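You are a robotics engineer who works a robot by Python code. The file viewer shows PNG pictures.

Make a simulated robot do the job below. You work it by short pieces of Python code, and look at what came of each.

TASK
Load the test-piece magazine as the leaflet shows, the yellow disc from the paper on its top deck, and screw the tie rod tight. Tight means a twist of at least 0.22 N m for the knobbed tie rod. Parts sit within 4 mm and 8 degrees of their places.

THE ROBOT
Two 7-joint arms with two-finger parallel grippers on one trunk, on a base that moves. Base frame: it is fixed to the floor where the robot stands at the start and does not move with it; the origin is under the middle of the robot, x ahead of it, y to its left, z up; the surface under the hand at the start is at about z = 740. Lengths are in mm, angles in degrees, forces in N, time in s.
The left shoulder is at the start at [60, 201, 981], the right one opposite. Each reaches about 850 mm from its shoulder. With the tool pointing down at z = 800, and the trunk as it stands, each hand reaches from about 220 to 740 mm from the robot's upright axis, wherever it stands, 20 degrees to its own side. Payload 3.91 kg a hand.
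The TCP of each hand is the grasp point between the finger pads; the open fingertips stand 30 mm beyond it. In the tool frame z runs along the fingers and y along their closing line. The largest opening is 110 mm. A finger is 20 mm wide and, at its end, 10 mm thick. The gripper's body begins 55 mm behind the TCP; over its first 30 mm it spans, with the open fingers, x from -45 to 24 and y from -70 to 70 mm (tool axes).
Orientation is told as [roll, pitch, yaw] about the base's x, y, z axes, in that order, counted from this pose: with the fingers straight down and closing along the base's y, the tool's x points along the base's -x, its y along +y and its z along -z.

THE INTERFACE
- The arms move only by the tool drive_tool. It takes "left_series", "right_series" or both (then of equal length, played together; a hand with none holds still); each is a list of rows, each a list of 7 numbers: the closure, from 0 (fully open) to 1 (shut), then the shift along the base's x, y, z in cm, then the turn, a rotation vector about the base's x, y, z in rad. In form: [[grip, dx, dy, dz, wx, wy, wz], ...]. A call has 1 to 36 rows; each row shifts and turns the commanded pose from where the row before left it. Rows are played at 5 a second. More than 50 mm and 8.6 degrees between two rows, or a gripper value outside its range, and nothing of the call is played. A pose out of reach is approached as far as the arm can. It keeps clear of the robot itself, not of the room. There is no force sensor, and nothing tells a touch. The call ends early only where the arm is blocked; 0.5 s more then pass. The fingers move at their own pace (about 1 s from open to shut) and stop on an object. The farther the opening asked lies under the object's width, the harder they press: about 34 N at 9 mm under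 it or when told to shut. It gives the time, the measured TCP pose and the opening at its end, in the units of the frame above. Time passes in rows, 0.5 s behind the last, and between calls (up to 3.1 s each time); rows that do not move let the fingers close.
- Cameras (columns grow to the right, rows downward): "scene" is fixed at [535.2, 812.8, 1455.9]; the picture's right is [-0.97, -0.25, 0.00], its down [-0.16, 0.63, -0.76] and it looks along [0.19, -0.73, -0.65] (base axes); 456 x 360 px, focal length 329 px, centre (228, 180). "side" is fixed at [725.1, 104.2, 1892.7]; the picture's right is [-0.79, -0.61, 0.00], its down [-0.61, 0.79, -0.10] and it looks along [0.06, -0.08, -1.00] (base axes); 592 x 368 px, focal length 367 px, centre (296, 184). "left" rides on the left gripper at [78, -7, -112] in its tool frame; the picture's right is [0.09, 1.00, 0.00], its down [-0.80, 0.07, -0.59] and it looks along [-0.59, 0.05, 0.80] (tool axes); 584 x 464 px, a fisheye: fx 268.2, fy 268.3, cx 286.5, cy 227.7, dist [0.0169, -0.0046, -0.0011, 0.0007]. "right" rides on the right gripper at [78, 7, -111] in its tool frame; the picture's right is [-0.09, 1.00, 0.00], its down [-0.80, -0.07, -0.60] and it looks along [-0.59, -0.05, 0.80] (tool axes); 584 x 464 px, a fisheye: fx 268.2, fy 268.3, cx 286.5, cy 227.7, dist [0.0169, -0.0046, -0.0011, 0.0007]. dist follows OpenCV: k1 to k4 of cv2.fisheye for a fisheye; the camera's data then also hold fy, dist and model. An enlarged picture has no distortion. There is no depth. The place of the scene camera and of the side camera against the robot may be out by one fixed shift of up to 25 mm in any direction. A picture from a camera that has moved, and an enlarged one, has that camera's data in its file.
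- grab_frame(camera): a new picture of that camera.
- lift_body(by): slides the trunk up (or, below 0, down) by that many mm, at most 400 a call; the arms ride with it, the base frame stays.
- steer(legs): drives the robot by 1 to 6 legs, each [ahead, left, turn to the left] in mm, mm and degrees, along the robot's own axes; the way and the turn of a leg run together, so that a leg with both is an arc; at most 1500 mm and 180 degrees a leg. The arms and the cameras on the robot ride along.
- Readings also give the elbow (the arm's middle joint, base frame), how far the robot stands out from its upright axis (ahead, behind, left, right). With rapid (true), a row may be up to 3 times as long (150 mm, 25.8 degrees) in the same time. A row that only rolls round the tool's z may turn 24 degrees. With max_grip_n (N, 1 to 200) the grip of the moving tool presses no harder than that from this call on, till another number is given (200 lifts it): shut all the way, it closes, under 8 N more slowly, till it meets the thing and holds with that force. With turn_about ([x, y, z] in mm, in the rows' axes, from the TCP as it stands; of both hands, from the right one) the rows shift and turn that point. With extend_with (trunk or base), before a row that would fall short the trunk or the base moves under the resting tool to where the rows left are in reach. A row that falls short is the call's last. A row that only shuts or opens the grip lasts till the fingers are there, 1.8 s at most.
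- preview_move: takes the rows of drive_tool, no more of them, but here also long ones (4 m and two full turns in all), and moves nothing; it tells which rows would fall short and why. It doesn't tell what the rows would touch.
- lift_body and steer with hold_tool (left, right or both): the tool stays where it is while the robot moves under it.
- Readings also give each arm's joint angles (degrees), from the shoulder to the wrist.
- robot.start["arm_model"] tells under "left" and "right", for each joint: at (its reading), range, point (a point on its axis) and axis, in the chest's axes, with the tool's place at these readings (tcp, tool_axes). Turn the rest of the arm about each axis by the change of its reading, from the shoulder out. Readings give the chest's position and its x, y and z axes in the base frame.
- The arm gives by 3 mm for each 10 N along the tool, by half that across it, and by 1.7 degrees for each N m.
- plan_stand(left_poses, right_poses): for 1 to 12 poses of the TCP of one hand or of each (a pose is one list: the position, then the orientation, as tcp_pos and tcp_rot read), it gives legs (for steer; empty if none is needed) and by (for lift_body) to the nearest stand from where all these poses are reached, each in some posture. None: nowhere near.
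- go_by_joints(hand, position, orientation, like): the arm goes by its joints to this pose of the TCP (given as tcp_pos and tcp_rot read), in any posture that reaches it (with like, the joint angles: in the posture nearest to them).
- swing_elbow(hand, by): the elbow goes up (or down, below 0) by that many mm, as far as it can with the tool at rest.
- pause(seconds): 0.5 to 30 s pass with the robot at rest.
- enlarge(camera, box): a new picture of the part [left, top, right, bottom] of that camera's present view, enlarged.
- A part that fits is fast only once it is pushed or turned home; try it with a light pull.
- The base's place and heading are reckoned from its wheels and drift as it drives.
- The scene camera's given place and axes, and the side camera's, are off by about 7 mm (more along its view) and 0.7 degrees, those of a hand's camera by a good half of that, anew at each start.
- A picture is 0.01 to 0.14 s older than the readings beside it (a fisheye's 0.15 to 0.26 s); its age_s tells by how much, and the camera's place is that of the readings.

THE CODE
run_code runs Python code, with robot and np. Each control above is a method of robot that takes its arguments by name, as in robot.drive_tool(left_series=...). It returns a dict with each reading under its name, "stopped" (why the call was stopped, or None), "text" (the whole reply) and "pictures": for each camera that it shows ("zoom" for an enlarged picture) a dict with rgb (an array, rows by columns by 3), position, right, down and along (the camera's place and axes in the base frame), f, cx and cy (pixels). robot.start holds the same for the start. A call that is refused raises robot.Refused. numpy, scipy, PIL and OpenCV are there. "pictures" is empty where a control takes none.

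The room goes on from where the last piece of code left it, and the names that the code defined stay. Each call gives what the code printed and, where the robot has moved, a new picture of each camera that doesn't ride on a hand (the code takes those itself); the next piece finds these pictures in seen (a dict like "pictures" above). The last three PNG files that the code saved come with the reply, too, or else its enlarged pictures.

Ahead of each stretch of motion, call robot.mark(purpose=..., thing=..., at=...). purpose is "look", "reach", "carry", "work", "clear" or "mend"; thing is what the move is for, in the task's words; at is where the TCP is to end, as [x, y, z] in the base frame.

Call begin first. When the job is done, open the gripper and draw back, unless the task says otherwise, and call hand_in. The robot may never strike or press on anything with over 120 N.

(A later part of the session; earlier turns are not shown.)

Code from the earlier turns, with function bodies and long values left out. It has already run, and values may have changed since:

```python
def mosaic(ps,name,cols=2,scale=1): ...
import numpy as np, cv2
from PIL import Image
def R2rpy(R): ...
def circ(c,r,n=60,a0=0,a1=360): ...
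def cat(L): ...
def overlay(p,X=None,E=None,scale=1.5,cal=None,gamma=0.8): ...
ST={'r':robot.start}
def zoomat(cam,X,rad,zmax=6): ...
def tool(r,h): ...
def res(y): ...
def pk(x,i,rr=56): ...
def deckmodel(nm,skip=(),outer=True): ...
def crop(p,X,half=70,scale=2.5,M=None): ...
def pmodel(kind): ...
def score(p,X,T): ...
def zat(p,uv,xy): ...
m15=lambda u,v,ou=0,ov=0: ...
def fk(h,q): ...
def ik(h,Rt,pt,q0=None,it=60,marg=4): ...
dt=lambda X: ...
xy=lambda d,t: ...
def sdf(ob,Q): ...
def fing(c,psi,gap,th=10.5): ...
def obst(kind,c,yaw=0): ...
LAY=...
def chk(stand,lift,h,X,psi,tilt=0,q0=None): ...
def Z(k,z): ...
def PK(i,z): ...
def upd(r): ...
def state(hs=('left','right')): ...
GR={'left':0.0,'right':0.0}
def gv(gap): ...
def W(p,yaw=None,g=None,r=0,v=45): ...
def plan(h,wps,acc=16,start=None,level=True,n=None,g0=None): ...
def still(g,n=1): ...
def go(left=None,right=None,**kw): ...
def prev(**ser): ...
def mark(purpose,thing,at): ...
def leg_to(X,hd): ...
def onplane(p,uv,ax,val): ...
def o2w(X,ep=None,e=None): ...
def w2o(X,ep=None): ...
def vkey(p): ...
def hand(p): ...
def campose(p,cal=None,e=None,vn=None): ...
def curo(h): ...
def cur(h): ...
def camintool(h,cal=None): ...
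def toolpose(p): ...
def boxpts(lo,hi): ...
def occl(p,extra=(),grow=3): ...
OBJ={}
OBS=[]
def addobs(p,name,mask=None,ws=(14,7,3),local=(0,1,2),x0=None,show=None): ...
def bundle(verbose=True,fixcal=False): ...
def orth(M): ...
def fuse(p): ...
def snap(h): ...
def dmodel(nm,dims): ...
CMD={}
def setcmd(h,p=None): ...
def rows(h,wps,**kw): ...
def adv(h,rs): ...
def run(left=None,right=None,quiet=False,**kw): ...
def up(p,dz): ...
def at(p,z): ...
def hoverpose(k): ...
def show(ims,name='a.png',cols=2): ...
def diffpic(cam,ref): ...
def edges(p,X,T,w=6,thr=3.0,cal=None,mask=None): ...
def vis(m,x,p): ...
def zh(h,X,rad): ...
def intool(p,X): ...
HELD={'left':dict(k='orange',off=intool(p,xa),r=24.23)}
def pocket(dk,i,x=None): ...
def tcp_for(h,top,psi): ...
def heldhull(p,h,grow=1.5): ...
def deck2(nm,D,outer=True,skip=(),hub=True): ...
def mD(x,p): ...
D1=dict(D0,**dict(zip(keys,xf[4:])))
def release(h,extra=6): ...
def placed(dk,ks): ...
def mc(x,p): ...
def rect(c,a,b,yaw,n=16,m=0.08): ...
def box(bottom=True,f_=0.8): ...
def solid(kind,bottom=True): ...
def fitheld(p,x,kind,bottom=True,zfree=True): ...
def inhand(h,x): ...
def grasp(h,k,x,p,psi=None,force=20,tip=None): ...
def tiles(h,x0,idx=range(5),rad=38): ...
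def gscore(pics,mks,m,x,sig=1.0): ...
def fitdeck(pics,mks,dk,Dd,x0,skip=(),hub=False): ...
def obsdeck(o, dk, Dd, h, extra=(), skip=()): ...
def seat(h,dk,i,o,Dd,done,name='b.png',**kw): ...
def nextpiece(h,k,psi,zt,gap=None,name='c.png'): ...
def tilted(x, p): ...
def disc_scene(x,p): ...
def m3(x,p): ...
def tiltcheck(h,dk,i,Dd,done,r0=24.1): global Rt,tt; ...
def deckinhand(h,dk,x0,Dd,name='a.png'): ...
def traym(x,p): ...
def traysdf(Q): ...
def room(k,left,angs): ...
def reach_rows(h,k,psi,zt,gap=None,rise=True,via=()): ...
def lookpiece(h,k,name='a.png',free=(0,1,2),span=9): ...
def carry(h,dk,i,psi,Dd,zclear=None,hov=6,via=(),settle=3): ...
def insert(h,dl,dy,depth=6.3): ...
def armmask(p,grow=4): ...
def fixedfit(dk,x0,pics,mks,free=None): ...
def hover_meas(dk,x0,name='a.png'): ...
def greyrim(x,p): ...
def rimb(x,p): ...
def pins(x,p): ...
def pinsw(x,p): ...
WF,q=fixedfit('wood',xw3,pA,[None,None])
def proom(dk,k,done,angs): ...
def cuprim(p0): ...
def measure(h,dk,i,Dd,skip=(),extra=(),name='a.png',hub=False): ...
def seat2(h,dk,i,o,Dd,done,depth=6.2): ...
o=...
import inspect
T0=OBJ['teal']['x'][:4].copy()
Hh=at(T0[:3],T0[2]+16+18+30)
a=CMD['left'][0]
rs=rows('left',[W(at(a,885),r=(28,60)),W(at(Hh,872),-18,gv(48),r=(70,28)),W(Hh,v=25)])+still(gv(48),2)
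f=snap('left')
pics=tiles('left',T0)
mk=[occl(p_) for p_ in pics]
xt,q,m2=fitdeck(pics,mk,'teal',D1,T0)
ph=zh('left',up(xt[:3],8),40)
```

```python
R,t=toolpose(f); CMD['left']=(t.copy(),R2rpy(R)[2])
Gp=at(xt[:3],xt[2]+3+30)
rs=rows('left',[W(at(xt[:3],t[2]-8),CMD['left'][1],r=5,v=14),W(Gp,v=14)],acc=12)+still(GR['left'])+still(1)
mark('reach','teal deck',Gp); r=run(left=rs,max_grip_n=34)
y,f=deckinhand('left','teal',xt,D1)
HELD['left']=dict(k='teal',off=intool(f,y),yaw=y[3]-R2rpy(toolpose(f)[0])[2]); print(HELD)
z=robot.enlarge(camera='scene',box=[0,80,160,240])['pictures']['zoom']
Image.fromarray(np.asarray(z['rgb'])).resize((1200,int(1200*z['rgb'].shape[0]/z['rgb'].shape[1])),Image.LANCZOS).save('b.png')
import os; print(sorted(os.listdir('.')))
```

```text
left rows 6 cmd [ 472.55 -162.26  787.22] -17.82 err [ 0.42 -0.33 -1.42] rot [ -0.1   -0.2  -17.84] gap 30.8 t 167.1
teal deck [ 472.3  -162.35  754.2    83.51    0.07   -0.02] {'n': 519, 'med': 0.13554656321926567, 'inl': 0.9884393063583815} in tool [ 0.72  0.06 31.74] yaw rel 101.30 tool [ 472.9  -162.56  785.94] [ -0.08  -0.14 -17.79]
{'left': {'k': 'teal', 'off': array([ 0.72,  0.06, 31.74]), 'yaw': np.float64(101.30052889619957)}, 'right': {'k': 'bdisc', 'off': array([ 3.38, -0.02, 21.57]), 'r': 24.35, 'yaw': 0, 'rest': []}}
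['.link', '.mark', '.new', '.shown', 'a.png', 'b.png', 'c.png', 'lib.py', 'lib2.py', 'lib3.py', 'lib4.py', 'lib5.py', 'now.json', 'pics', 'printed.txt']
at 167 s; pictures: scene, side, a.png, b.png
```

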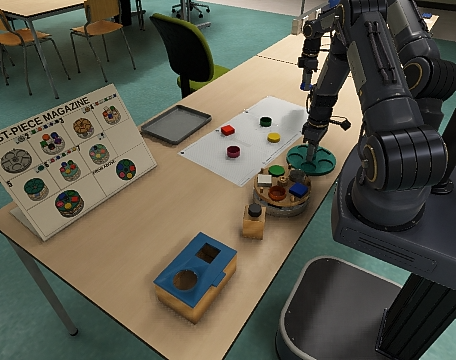

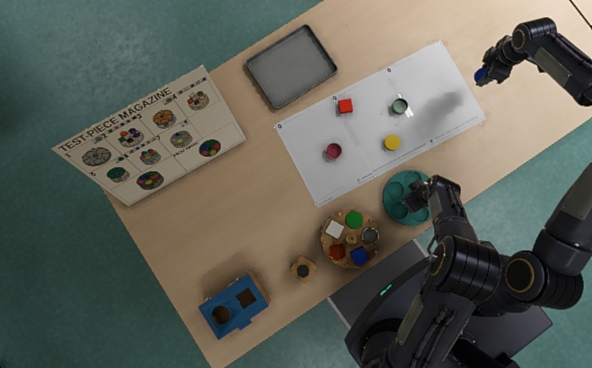

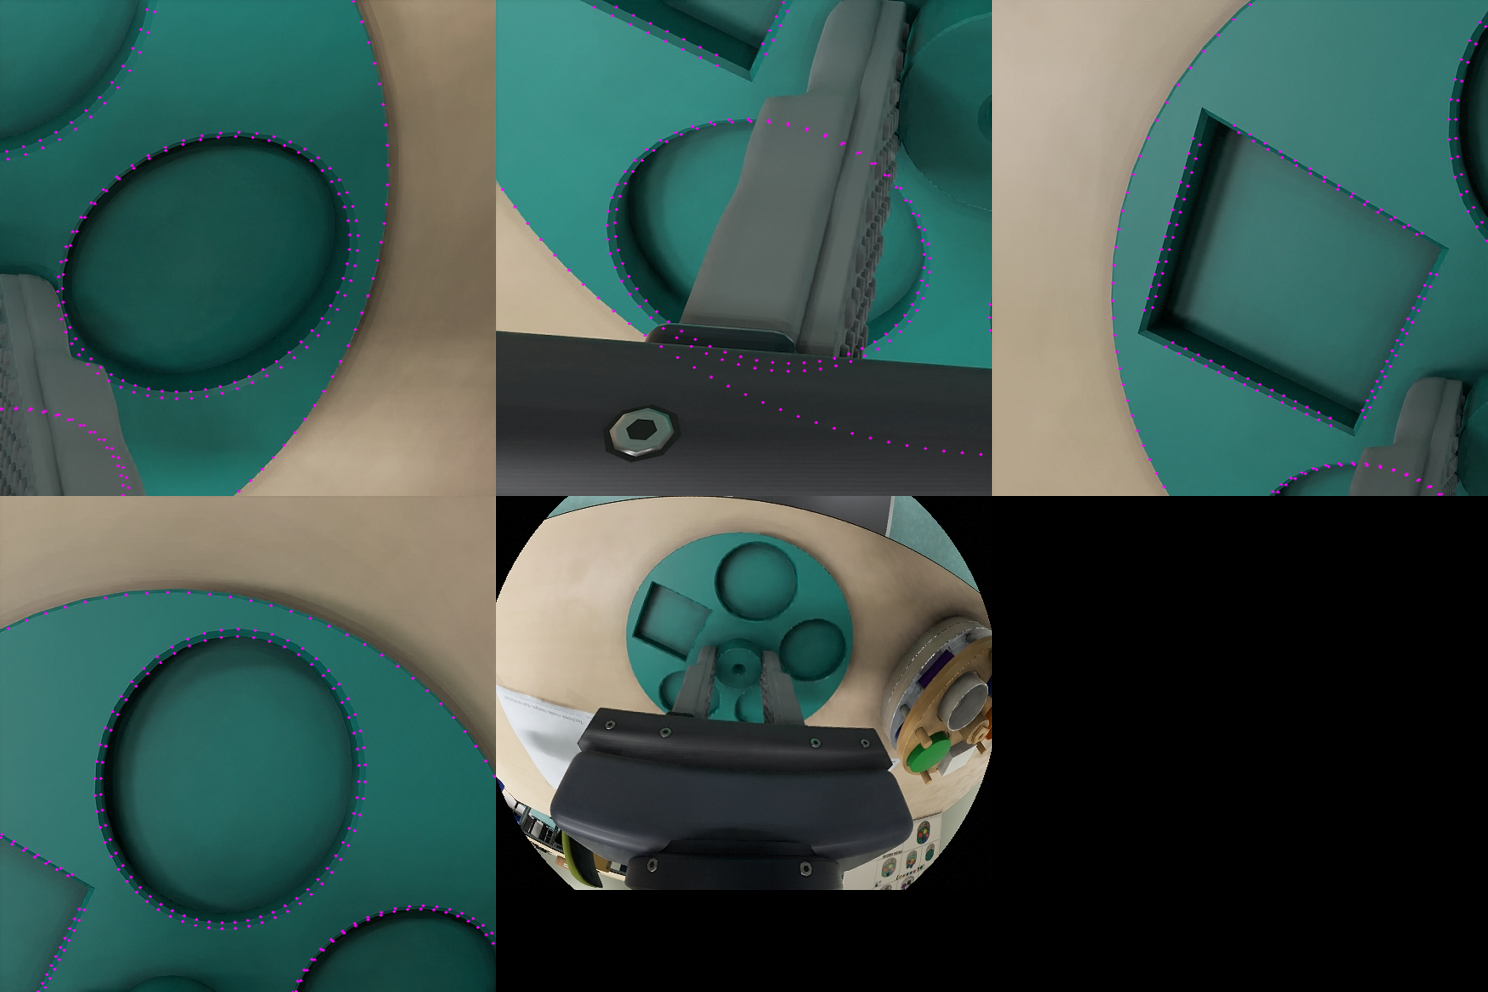

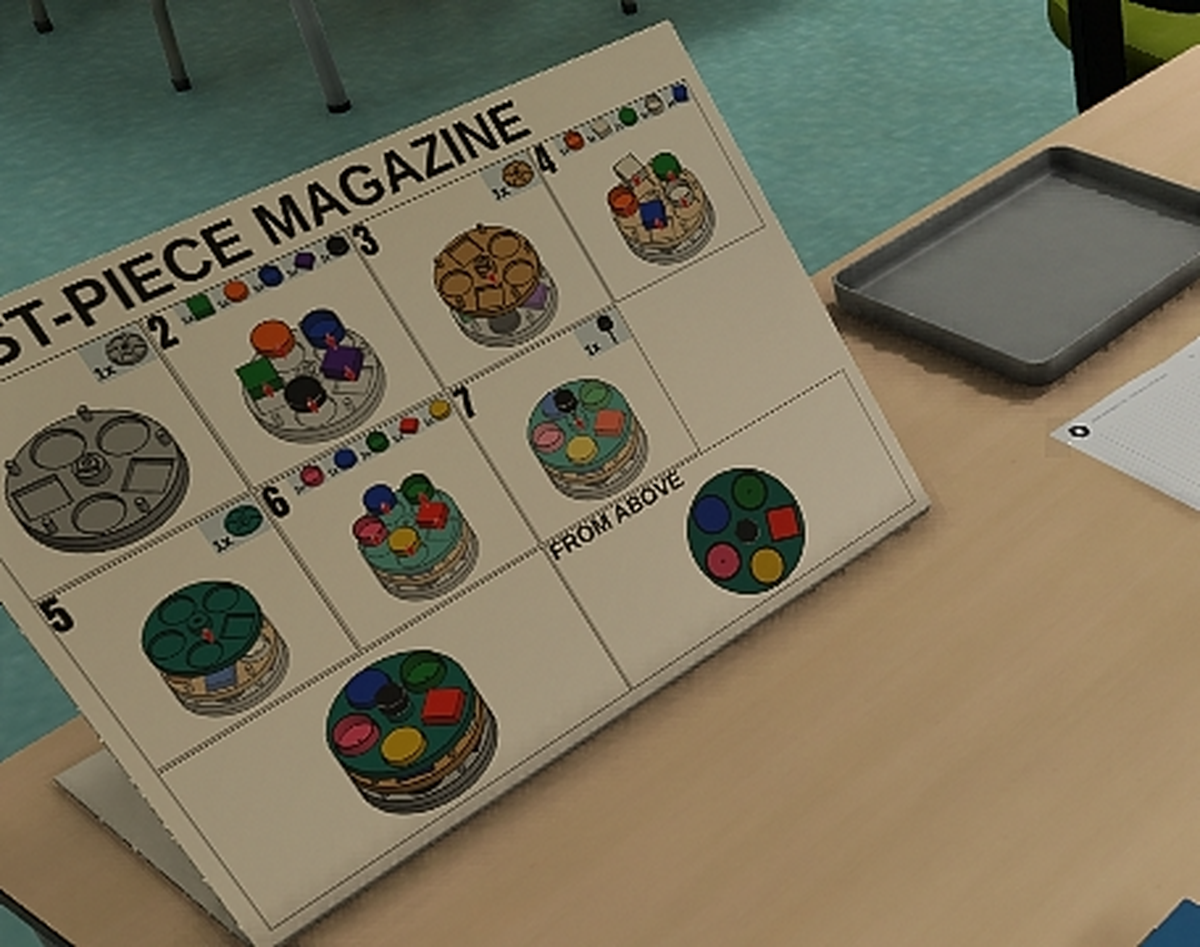

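```python
setcmd('left'); print(D1)
WH=np.array([551.5,52.4,798.2,80.72])
psi=WH[3]-HELD['left']['yaw']
T_=tcp_for('left',up(WH[:3],21.3+7+14.3),psi); a=CMD['left'][0]; zc_=T_[2]+18
rs=rows('left',[W(at(a,zc_),r=(25,30),v=30),W(at(T_,zc_),psi,r=(30,10),v=35),W(T_,v=10)])+still(1,3)
print(len(rs),T_,psi,prev(left=rs))
mark('carry','teal deck',T_); r=run(left=rs)
R,t=toolpose(snap('left')); x0=np.array([*(t+R@HELD['left']['off']),R2rpy(R)[2]+HELD['left']['yaw']]); print('x0',x0)
y,f=deckinhand('left','teal',x0,D1,'b.png')
xh,pA=hover_meas('teal',x0)
```

```text
{'R': 85.2, 'ring': np.float64(54.81168937291858), 'ro': np.float64(26.614440926002548), 'ri': np.float64(25.610145762121267), 'so': np.float64(22.7103715069102), 'si': np.float64(21.719401711410466), 'ch': np.float64(1.0), 'hh': np.float64(16.921865126891387), 'hr': np.float64(15.533909492597834)}
16 [552.15  52.09 872.54] -20.580528896199567 every row is in reach
left rows 16 cmd [552.15  52.09 872.54] -20.58 err [-1.59  1.38  0.26] rot [ -0.2    0.2  -20.84] gap 30.8 t 170.4
x0 [550.14  53.29 841.53  80.51]
Traceback (most recent call last):
  File "code47", line 8, in tiles
    out.append(zh(h,c,rad))
               ~~^^^^^^^^^
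  File "code30", line 5, in zh
    return _zh2(h,X,rad)
  File "code22", line 13, in zh
    def zh(h,X,rad): return fuse(_zh(h,X,rad))
                                 ~~~^^^^^^^^^
  File "code8", line 115, in zoomat
    W,H=WH[cam]
        ~~^^^^^
IndexError: only integers, slices (`:`), ellipsis (`...`), numpy.newaxis (`None`) and integer or boolean arrays are valid indices
at 170 s; pictures: scene, side
```

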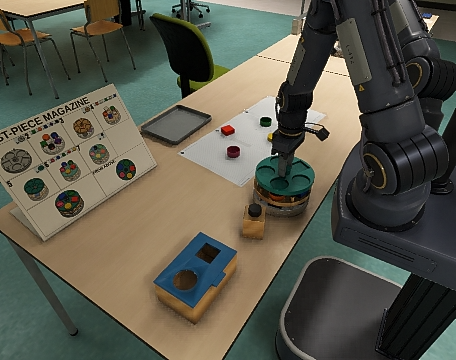

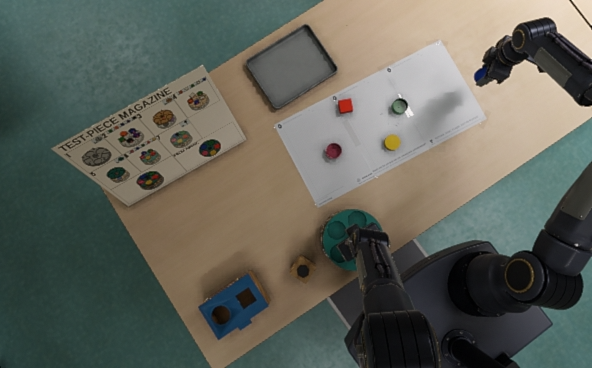

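```python
WHAND=WH.copy()
WH={'scene':(456,360),'side':(592,368),'left':(584,464),'right':(584,464)}
import types,dis
used=set()
def gl(c):
    for ins in dis.get_instructions(c):
        if ins.opname=='LOAD_GLOBAL': used.add(ins.argval)
    for k_ in c.co_consts:
        if isinstance(k_,types.CodeType): gl(k_)
for n_,v_ in list(globals().items()):
    if isinstance(v_,types.FunctionType) and v_.__globals__ is globals(): gl(v_.__code__)
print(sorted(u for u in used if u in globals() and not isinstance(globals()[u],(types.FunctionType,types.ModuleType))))
y,f=deckinhand('left','teal',x0,D1,'b.png')
xh,pA=hover_meas('teal',x0)
```

```text
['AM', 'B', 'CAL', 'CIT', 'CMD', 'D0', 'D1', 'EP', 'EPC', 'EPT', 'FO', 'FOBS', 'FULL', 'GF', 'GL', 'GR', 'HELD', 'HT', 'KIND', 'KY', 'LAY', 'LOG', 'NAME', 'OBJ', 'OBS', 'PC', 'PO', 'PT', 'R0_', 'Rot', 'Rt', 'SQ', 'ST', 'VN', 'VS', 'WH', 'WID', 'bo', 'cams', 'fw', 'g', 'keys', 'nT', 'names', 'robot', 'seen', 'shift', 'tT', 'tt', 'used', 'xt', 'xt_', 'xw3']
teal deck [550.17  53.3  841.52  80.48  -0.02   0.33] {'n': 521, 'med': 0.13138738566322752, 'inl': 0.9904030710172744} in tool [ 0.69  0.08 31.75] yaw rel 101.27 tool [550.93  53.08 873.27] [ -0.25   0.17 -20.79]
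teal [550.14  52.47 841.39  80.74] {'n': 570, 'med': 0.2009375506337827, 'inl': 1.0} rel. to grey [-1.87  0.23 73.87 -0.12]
at 170 s; pictures: b.png, a.png
```

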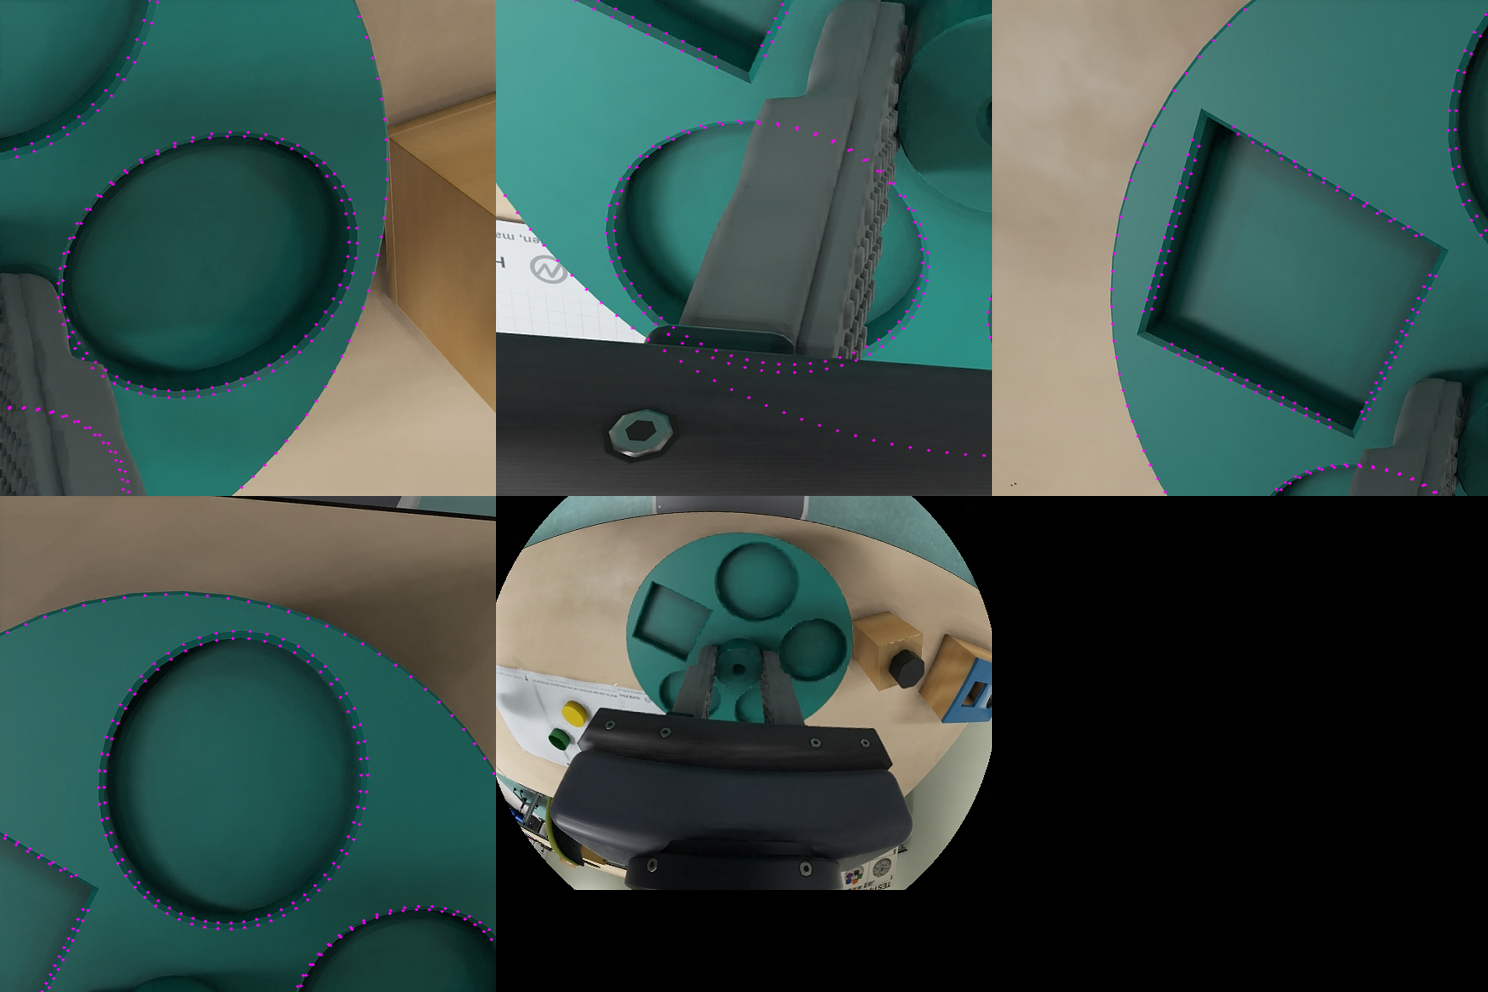

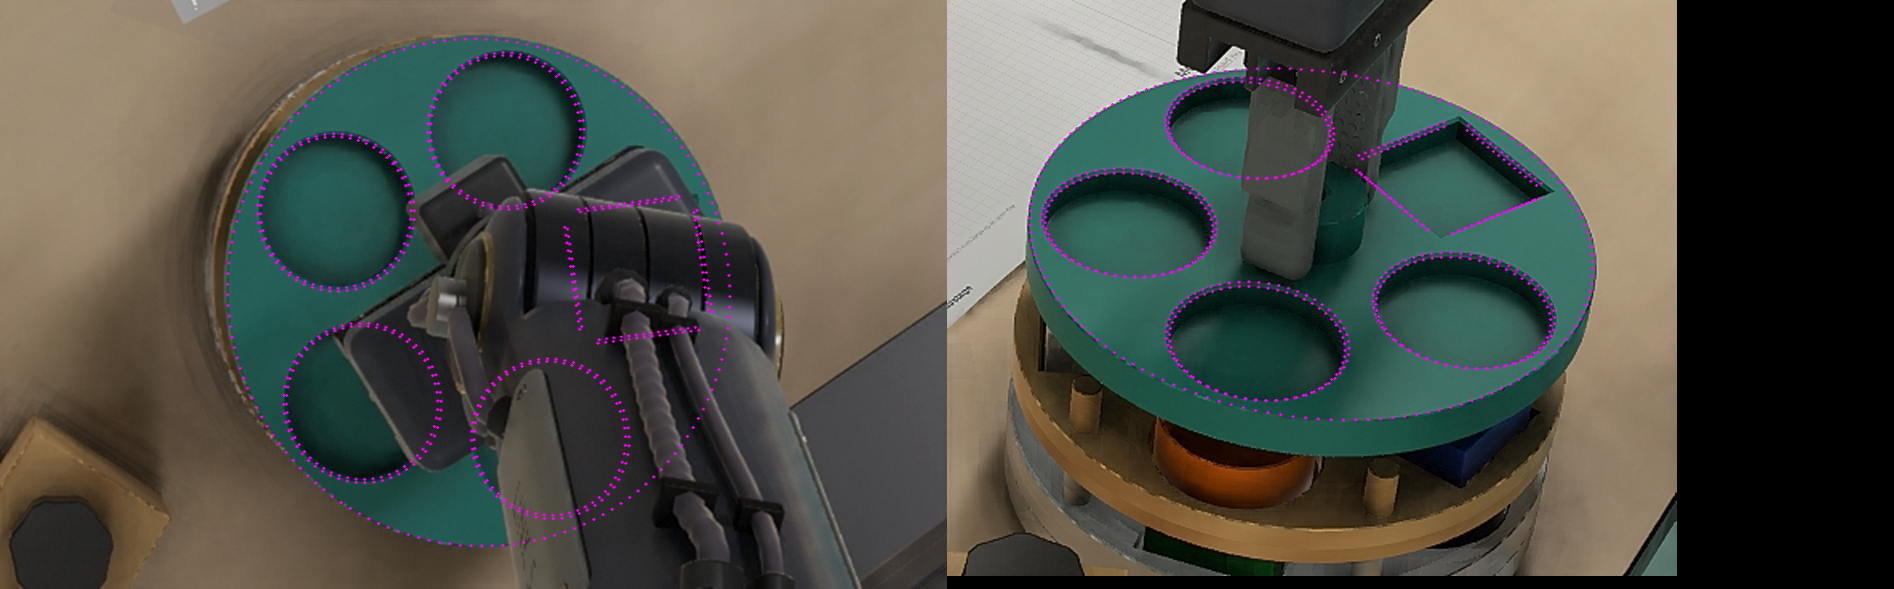

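```python
a,yw=CMD['left']; d=WF[:2]-xh[:2]
T1=a+[d[0]*0.85,d[1]*0.85,-5.5]
rs=rows('left',[W(T1,yw,v=4)],acc=4)+still(1,3)
mark('carry','teal deck',T1); r=run(left=rs)
xh,pA=hover_meas('teal',xh+[*d,-5.5,0]); print('rel wood',xh-WF)
```

```text
left rows 6 cmd [553.52  51.72 867.04] -20.58 err [ 0.16 -0.52 -0.04] rot [ -0.2    0.2  -20.84] gap 30.8 t 171.7
teal [552.97  50.61 835.05  80.7 ] {'n': 554, 'med': 0.2186431700358103, 'inl': 1.0} rel. to grey [ 0.95 -1.62 67.53 -0.16]
rel wood [ 1.22 -1.42 37.34  0.02]
at 172 s; pictures: scene, side, a.png
```

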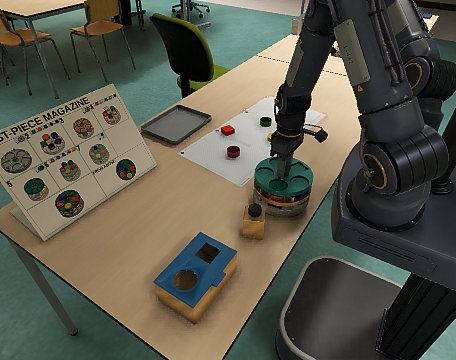

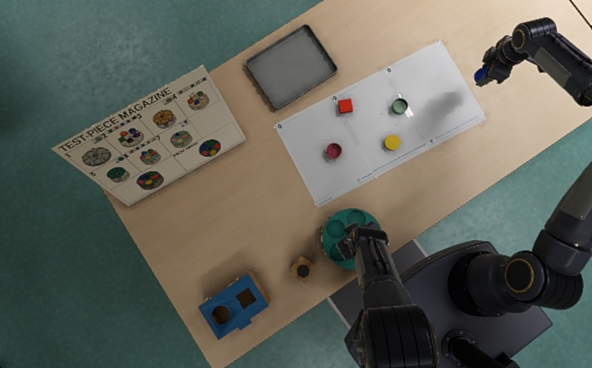

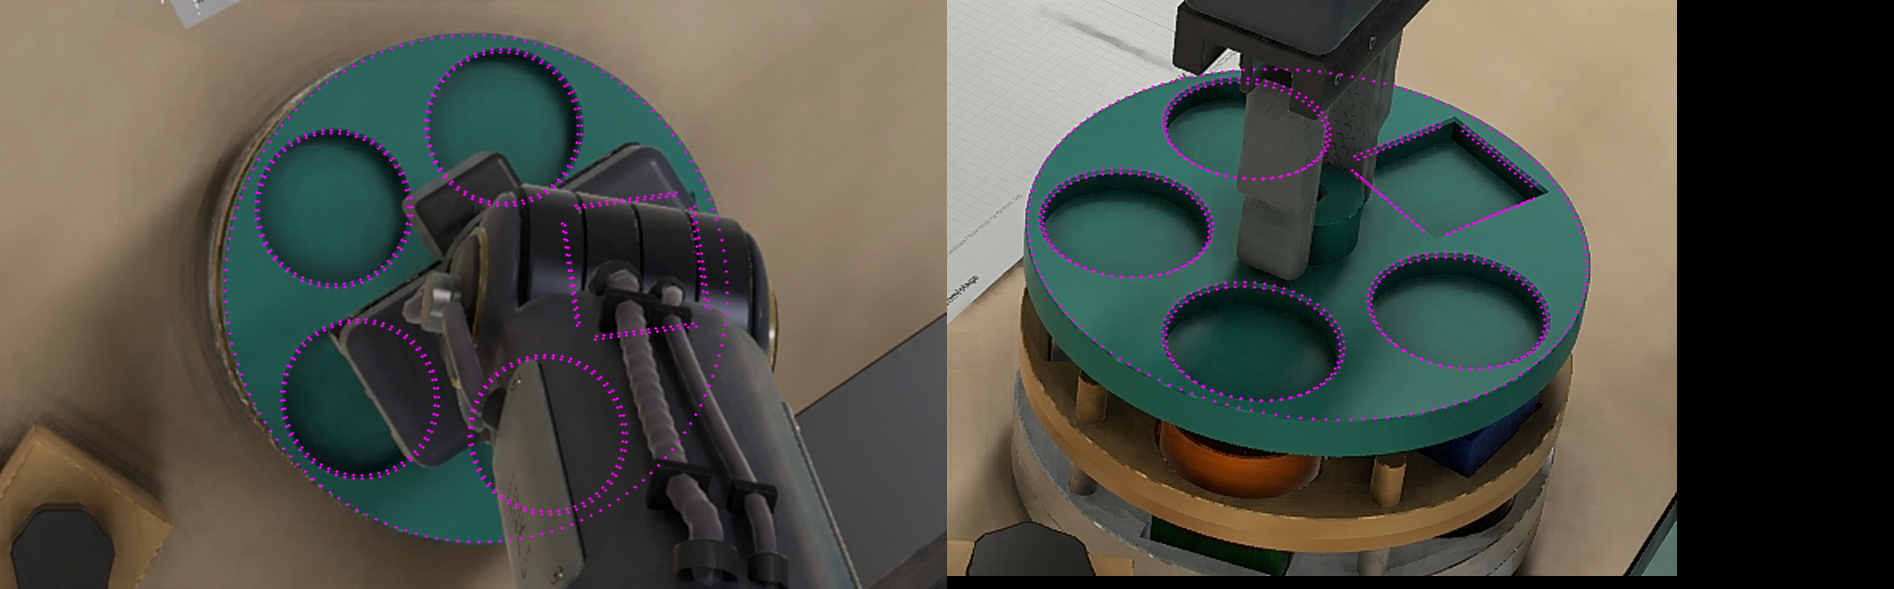

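```python
a,yw=CMD['left']; d=WF[:2]-xh[:2]
T1=a+[d[0]*0.6,d[1]*0.6,-0.8]
rs=rows('left',[W(T1,yw,v=2)],acc=2)+still(1,2)
mark('carry','teal deck',T1); r=run(left=rs)
xh,pA=hover_meas('teal',xh+[*(d*.7),-0.8,0]); print('rel wood',xh-WF)
```

```text
left rows 4 cmd [552.79  52.57 866.24] -20.58 err [-0.92 -0.49  0.06] rot [ -0.2    0.1  -20.84] gap 30.8 t 172.6
teal [552.13  51.74 835.52  80.76] {'n': 569, 'med': 0.21679508774505554, 'inl': 1.0} rel. to grey [ 0.12 -0.49 68.   -0.1 ]
rel wood [ 0.38 -0.29 37.81  0.08]
at 173 s; pictures: scene, side, a.png
```

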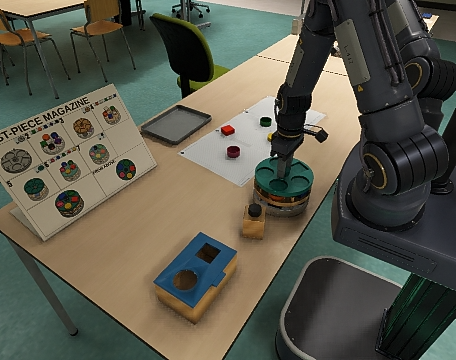

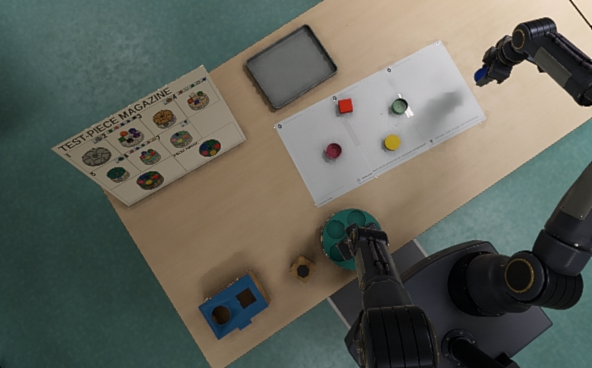

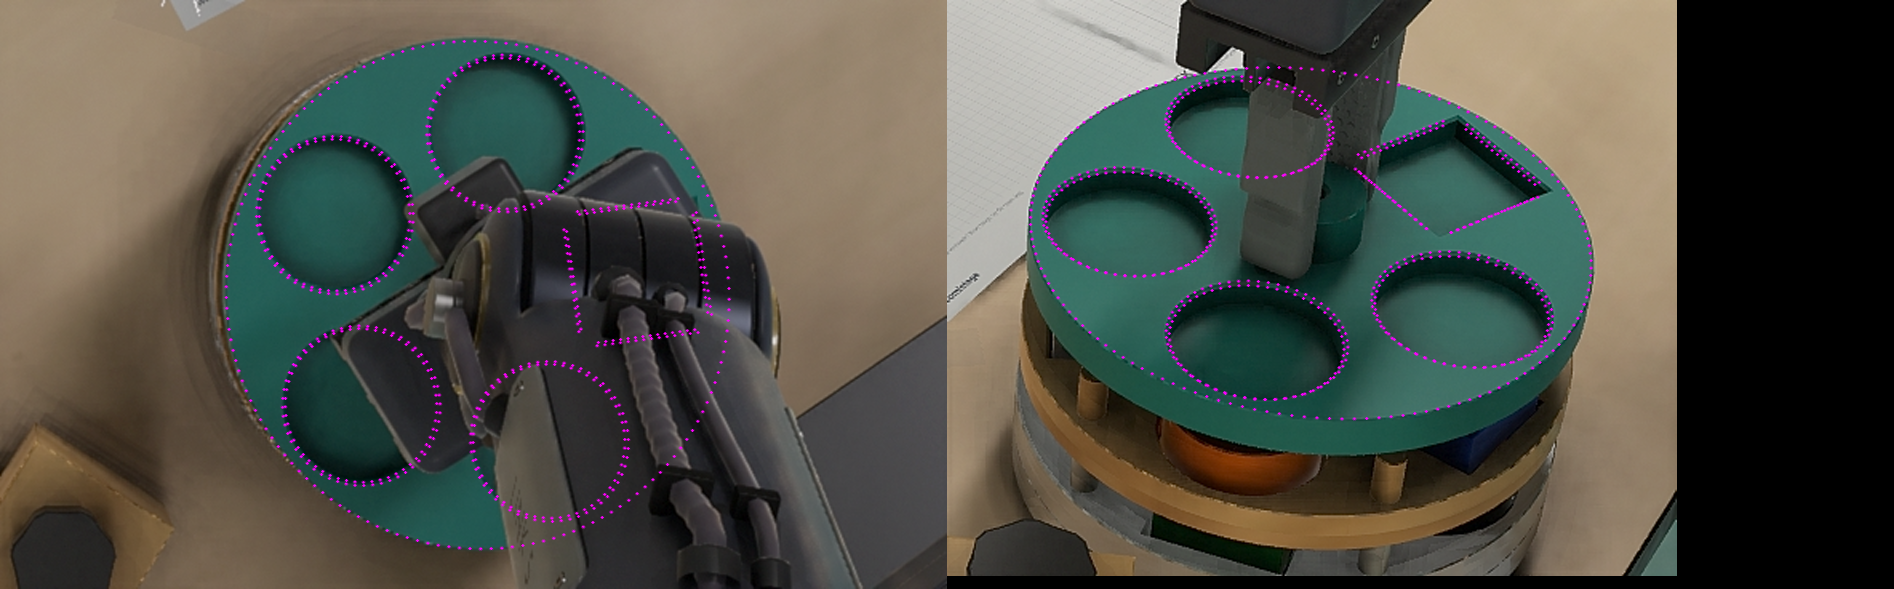

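```python
a,yw=CMD['left']
T1=a+[0,0,-8.0]
rs=rows('left',[W(T1,yw,v=3)],acc=3)+still(1,2)
mark('carry','teal deck',T1); r=run(left=rs)
xh,pA=hover_meas('teal',xh+[0,0,-7.6,0]); print('rel wood',xh-WF)
R,t=toolpose(snap('left')); x0=np.array([*(t+R@HELD['left']['off']),R2rpy(R)[2]+HELD['left']['yaw']]); y,f=deckinhand('left','teal',x0,D1,'b.png')
```

```text
left rows 6 cmd [552.79  52.57 858.24] -20.58 err [-0.72  0.02  0.46] rot [ -0.1    0.1  -20.74] gap 30.8 t 173.9
teal [551.89  51.94 827.71  80.49] {'n': 590, 'med': 0.21288932181416573, 'inl': 1.0} rel. to grey [-0.13 -0.3  60.19 -0.37]
rel wood [ 0.14 -0.09 30.   -0.19]
teal deck [551.2   52.9  826.83  80.44   0.15   0.04] {'n': 494, 'med': 0.1498506382900185, 'inl': 0.9858299595141701} in tool [ 0.68  0.07 31.69] yaw rel 101.18 tool [551.9   52.63 858.52] [ -0.11   0.11 -20.74]
at 174 s; pictures: scene, side, a.png, b.png
```

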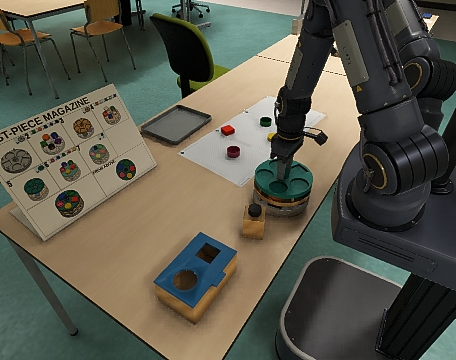

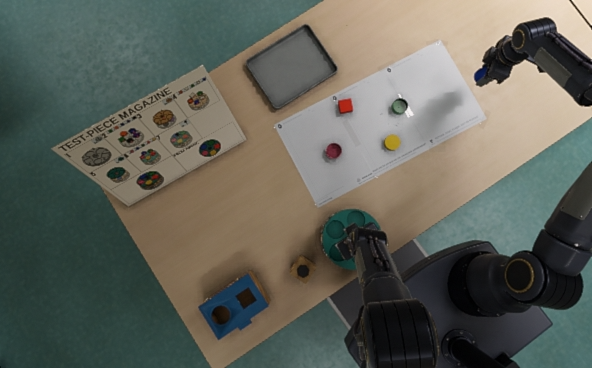

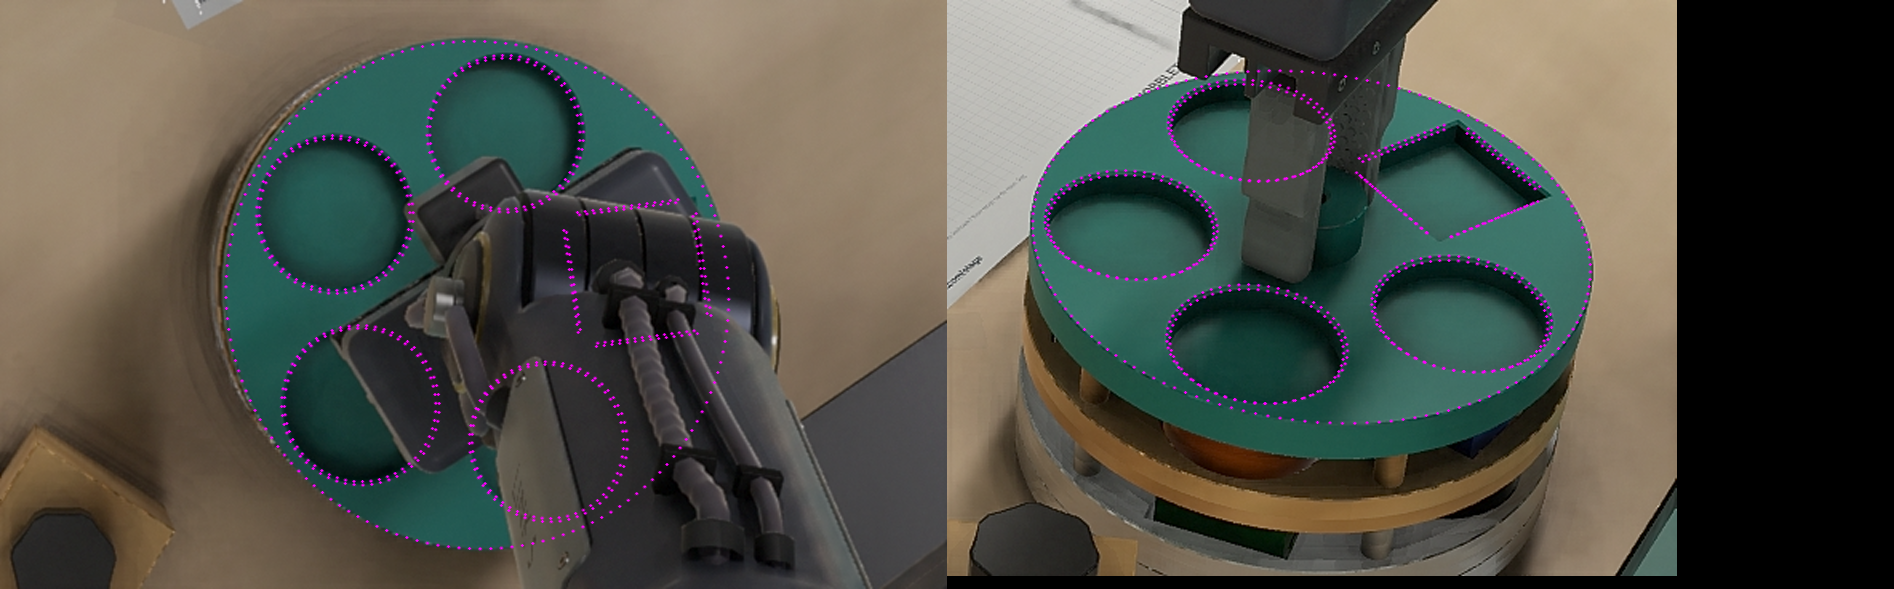

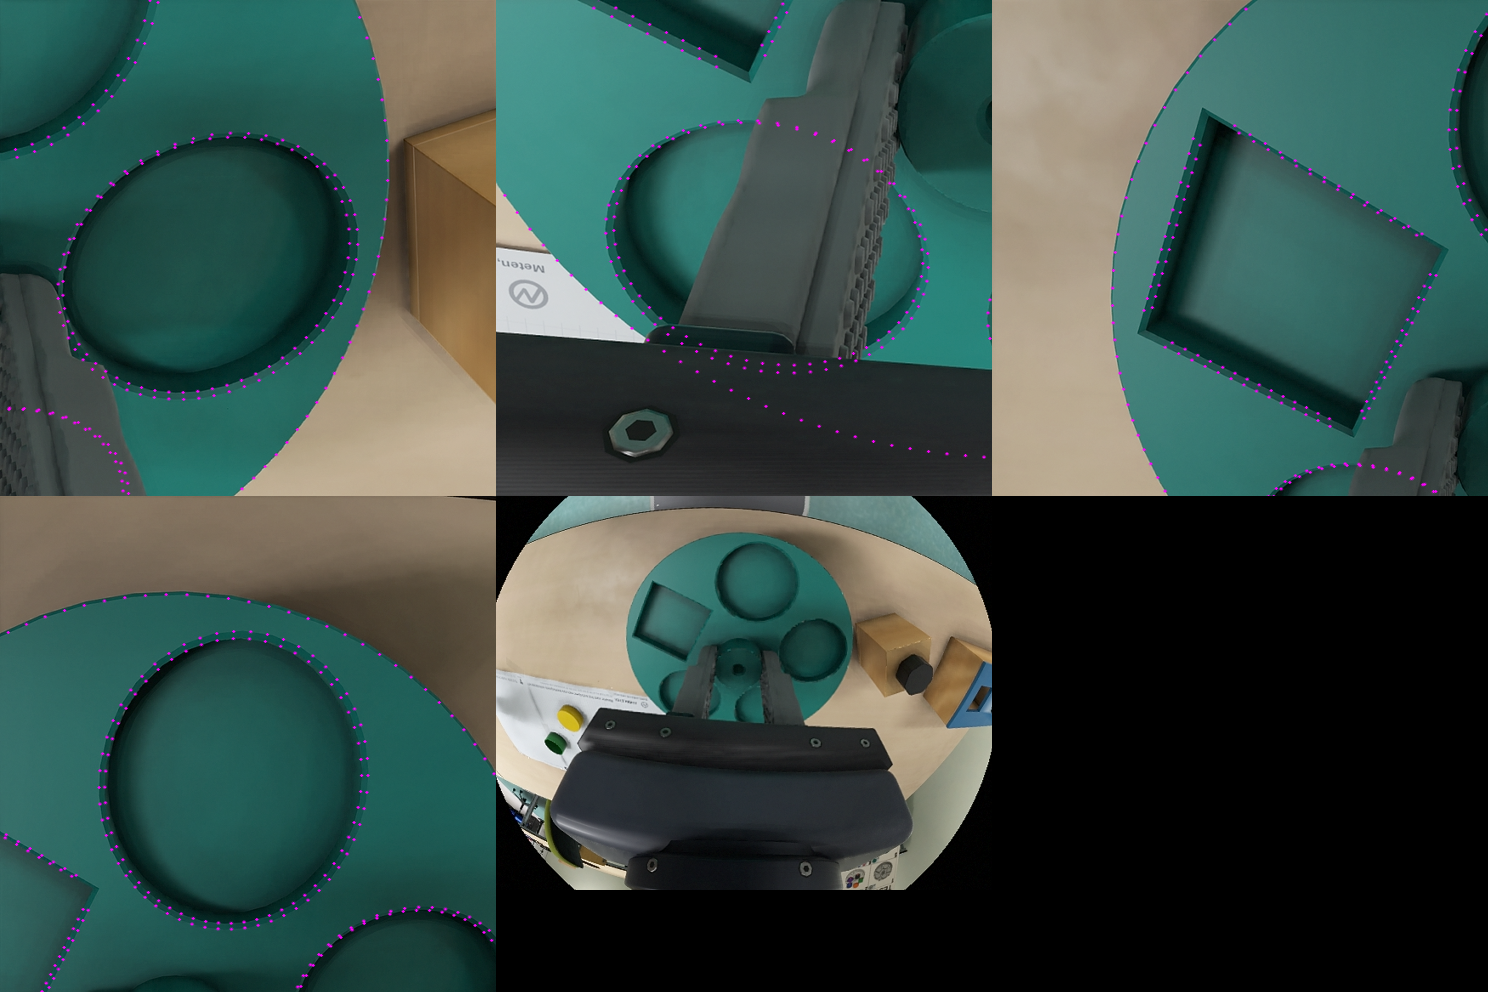

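```python
mark('clear','teal deck',CMD['left'][0]); r=run(left=still(gv(44)))
HELD['left']=None; setcmd('left')
xh,pA=hover_meas('teal',xh); print('rel wood',xh-WF); TF=xh.copy()
OBJ['teal_table']=dict(OBJ['teal']); OBJ['teal']=dict(OBJ['teal']); OBJ['teal']['x']=np.array([551.6,52.3,827.8,80.55,1.0])
print(OBJ['wood']['x'],LAY['teal'],{k:OBJ[k]['x'] for k in LAY['teal']})
A_=range(-90,91,10)
proom('teal',LAY['teal'][0],[],A_)
proom('teal',LAY['teal'][1],LAY['teal'][:1],A_)
proom('teal',LAY['teal'][2],LAY['teal'][:2],A_)
proom('teal',LAY['teal'][4],LAY['teal'][:3],A_)
print(type(OBS), (OBS[0].keys() if isinstance(OBS,list) and isinstance(OBS[0],dict) else type(OBS[0]) if isinstance(OBS,list) else list(OBS)[:5]))
```

```text
left rows 1 cmd [552.79  52.57 858.24] -20.58 err [-1.03  0.91 -0.44] rot [ -0.1    0.2  -20.84] gap 43.7 t 174.7
teal [552.04  51.98 827.8   80.44] {'n': 572, 'med': 0.20719581009629806, 'inl': 1.0} rel. to grey [ 0.03 -0.25 60.28 -0.42]
rel wood [ 0.29 -0.05 30.09 -0.25]
[551.75  52.03 797.71  80.69   1.  ] ['pink', 'bdisc', 'gcup', 'red', 'yellow'] {'pink': array([ 748.82, -134.18,  761.49,   24.12,    0.  ]), 'bdisc': array([1027.7 , -365.58,  758.79,   24.54,    0.  ]), 'gcup': array([ 668.79, -375.72,  760.98,   24.19,    0.  ]), 'red': array([ 805.37, -273.16,  760.19,   20.62,   47.62,   19.98,   20.6 ]), 'yellow': array([ 619.43, -268.83,  755.64,   24.46,    0.  ])}
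pink -90:31 -80:26 -70:22 -60:16 -50:11 -40:6 -30:4 -20:4 -10:5 0:4 10:4 20:6 30:10 40:16 50:21 60:26 70:30 80:35 90:31
bdisc -90:4 -80:5 -70:4 -60:4 -50:7 -40:11 -30:17 -20:22 -10:18 0:13 10:8 20:5 30:5 40:6 50:6 60:5 70:6 80:4 90:4
gcup -90:23 -80:17 -70:12 -60:8 -50:5 -40:5 -30:6 -20:6 -10:5 0:5 10:4 20:5 30:5 40:4 50:4 60:8 70:12 80:18 90:23
yellow -90:5 -80:5 -70:6 -60:6 -50:5 -40:5 -30:8 -20:12 -10:17 0:23 10:18 20:12 30:7 40:4 50:4 60:5 70:5 80:4 90:5
<class 'list'> <class 'tuple'>
at 175 s; pictures: scene, side, a.png
```

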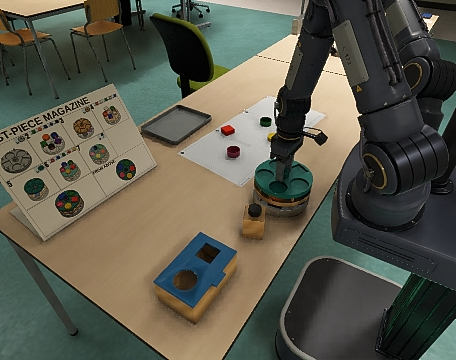

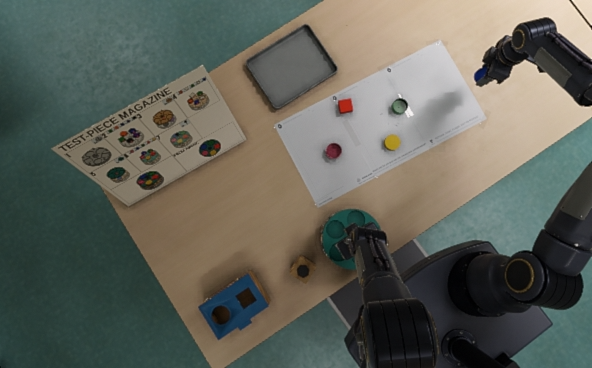

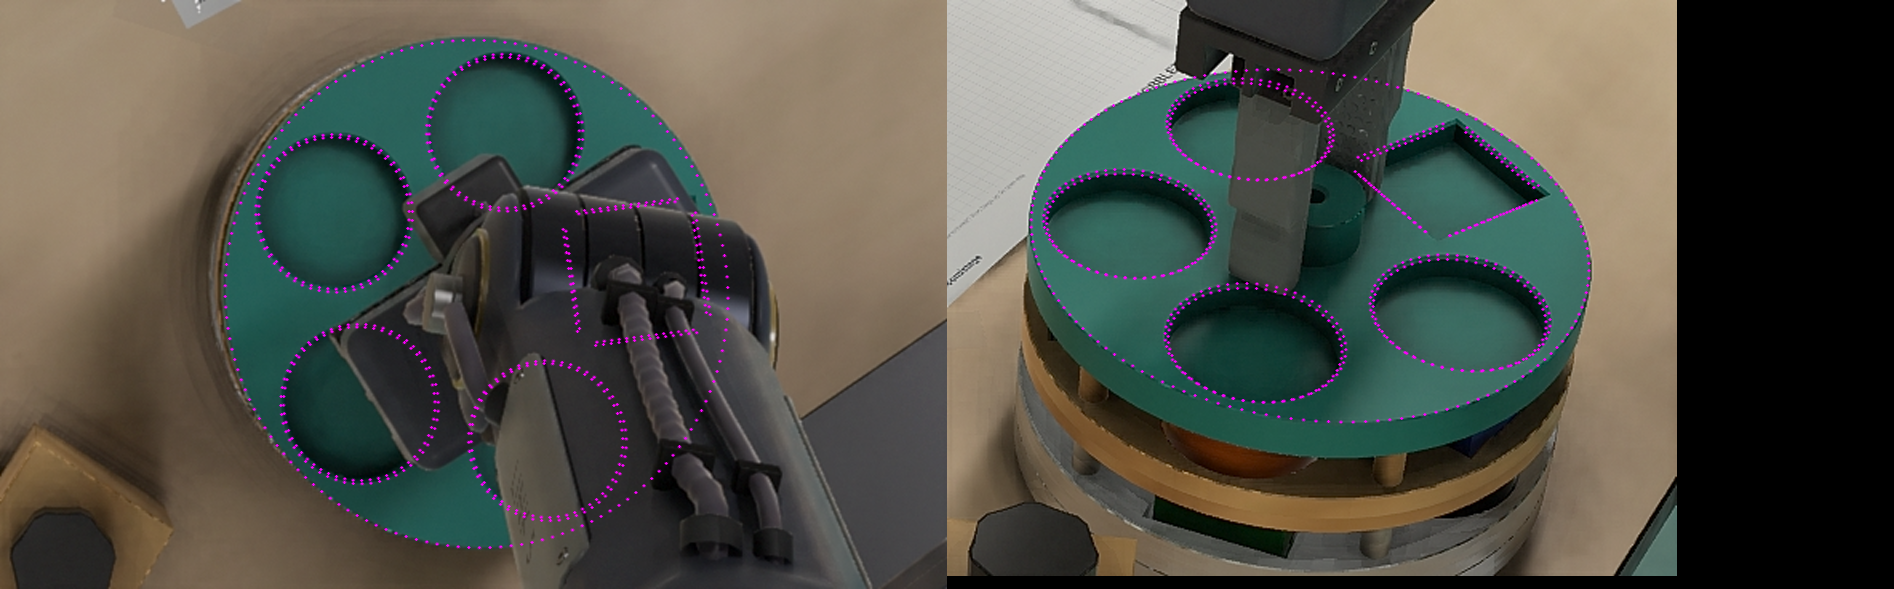

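```python
x,p=nextpiece('left','pink',-45,905)
```

```text
left rows 14 cmd [ 748.82 -134.18  809.49] -45.0 err [ 0.69 -0.52  0.31] rot [ -0.2   -0.2  -45.04] gap 63.8 t 177.9
pink seen [ 748.86 -134.38  761.52   24.12    0.  ] was [ 748.82 -134.18  761.49   24.12    0.  ] {'n': 74, 'med': 0.11767479774470282, 'inl': 0.9594594594594594} in tool [ 1.44 -0.82 48.87]
at 178 s; pictures: scene, side, c.png
```

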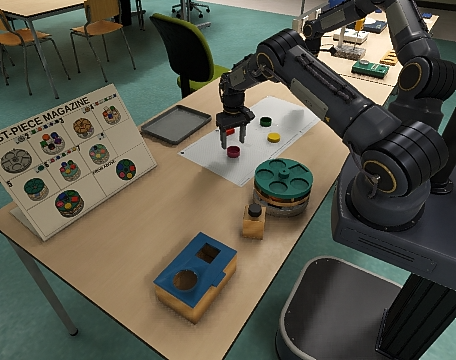

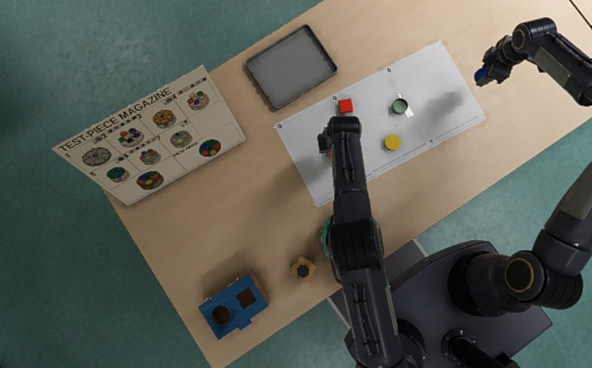

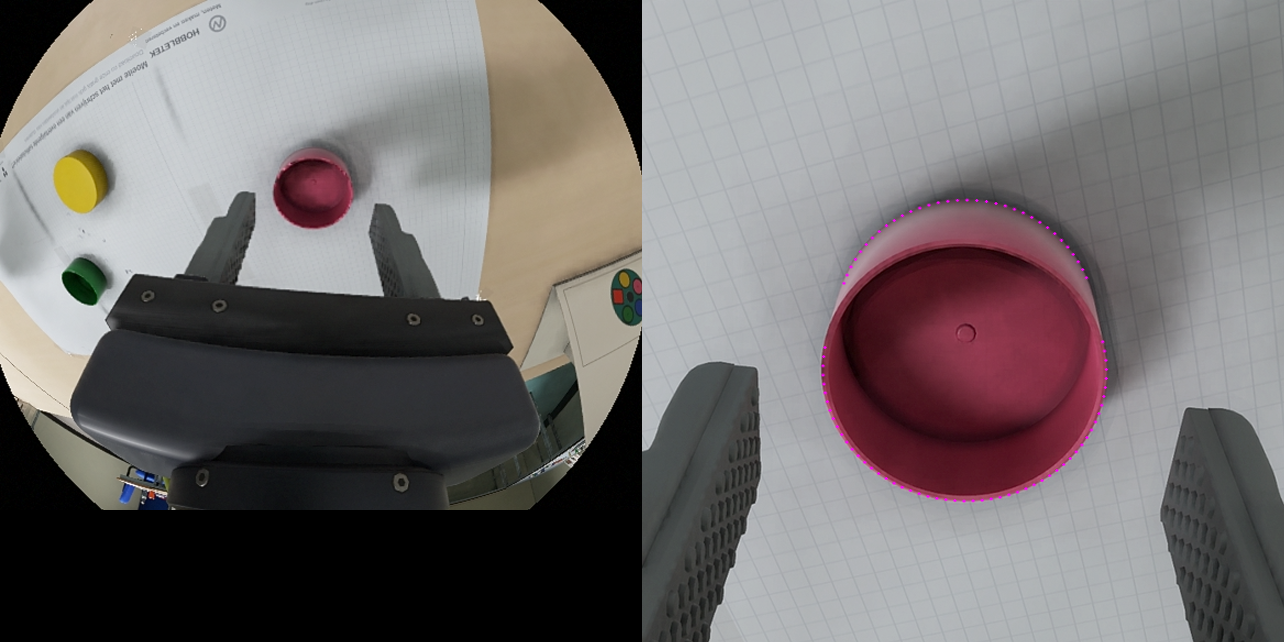

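```python
ok=grasp('left','pink',x,p,force=28); print(ok)
if ok:
    r=carry('left','teal',0,-55,D1)
    if r is not None: o=measure('left','teal',0,D1)
```

```text
left rows 6 cmd [ 748.86 -134.38  780.12] -45.01 err [ 0.34  0.28 -0.42] rot [ -0.1    0.   -45.04] gap 47.7 t 180.0
held {'k': 'pink', 'off': array([-0.09,  0.06, 18.46]), 'r': np.float64(24.1233177801643), 'yaw': 0, 'rest': []} {'n': 80, 'med': 0.3495794376496121, 'inl': 0.9125}
True
left rows 17 cmd [560.5  106.41 873.66] -55.0 err [-1.25 -0.95  0.74] rot [ -0.1   -0.2  -54.94] gap 47.7 t 183.5
piece in tool [-0.17 -0.14 18.46] inl 0.88 | deck [551.42  52.17 828.47  80.46] 395 med 0.16 | DELTA [ 1.69  1.46 -6.55] dyaw 0.00
at 184 s; pictures: scene, side, b.png, a.png
```

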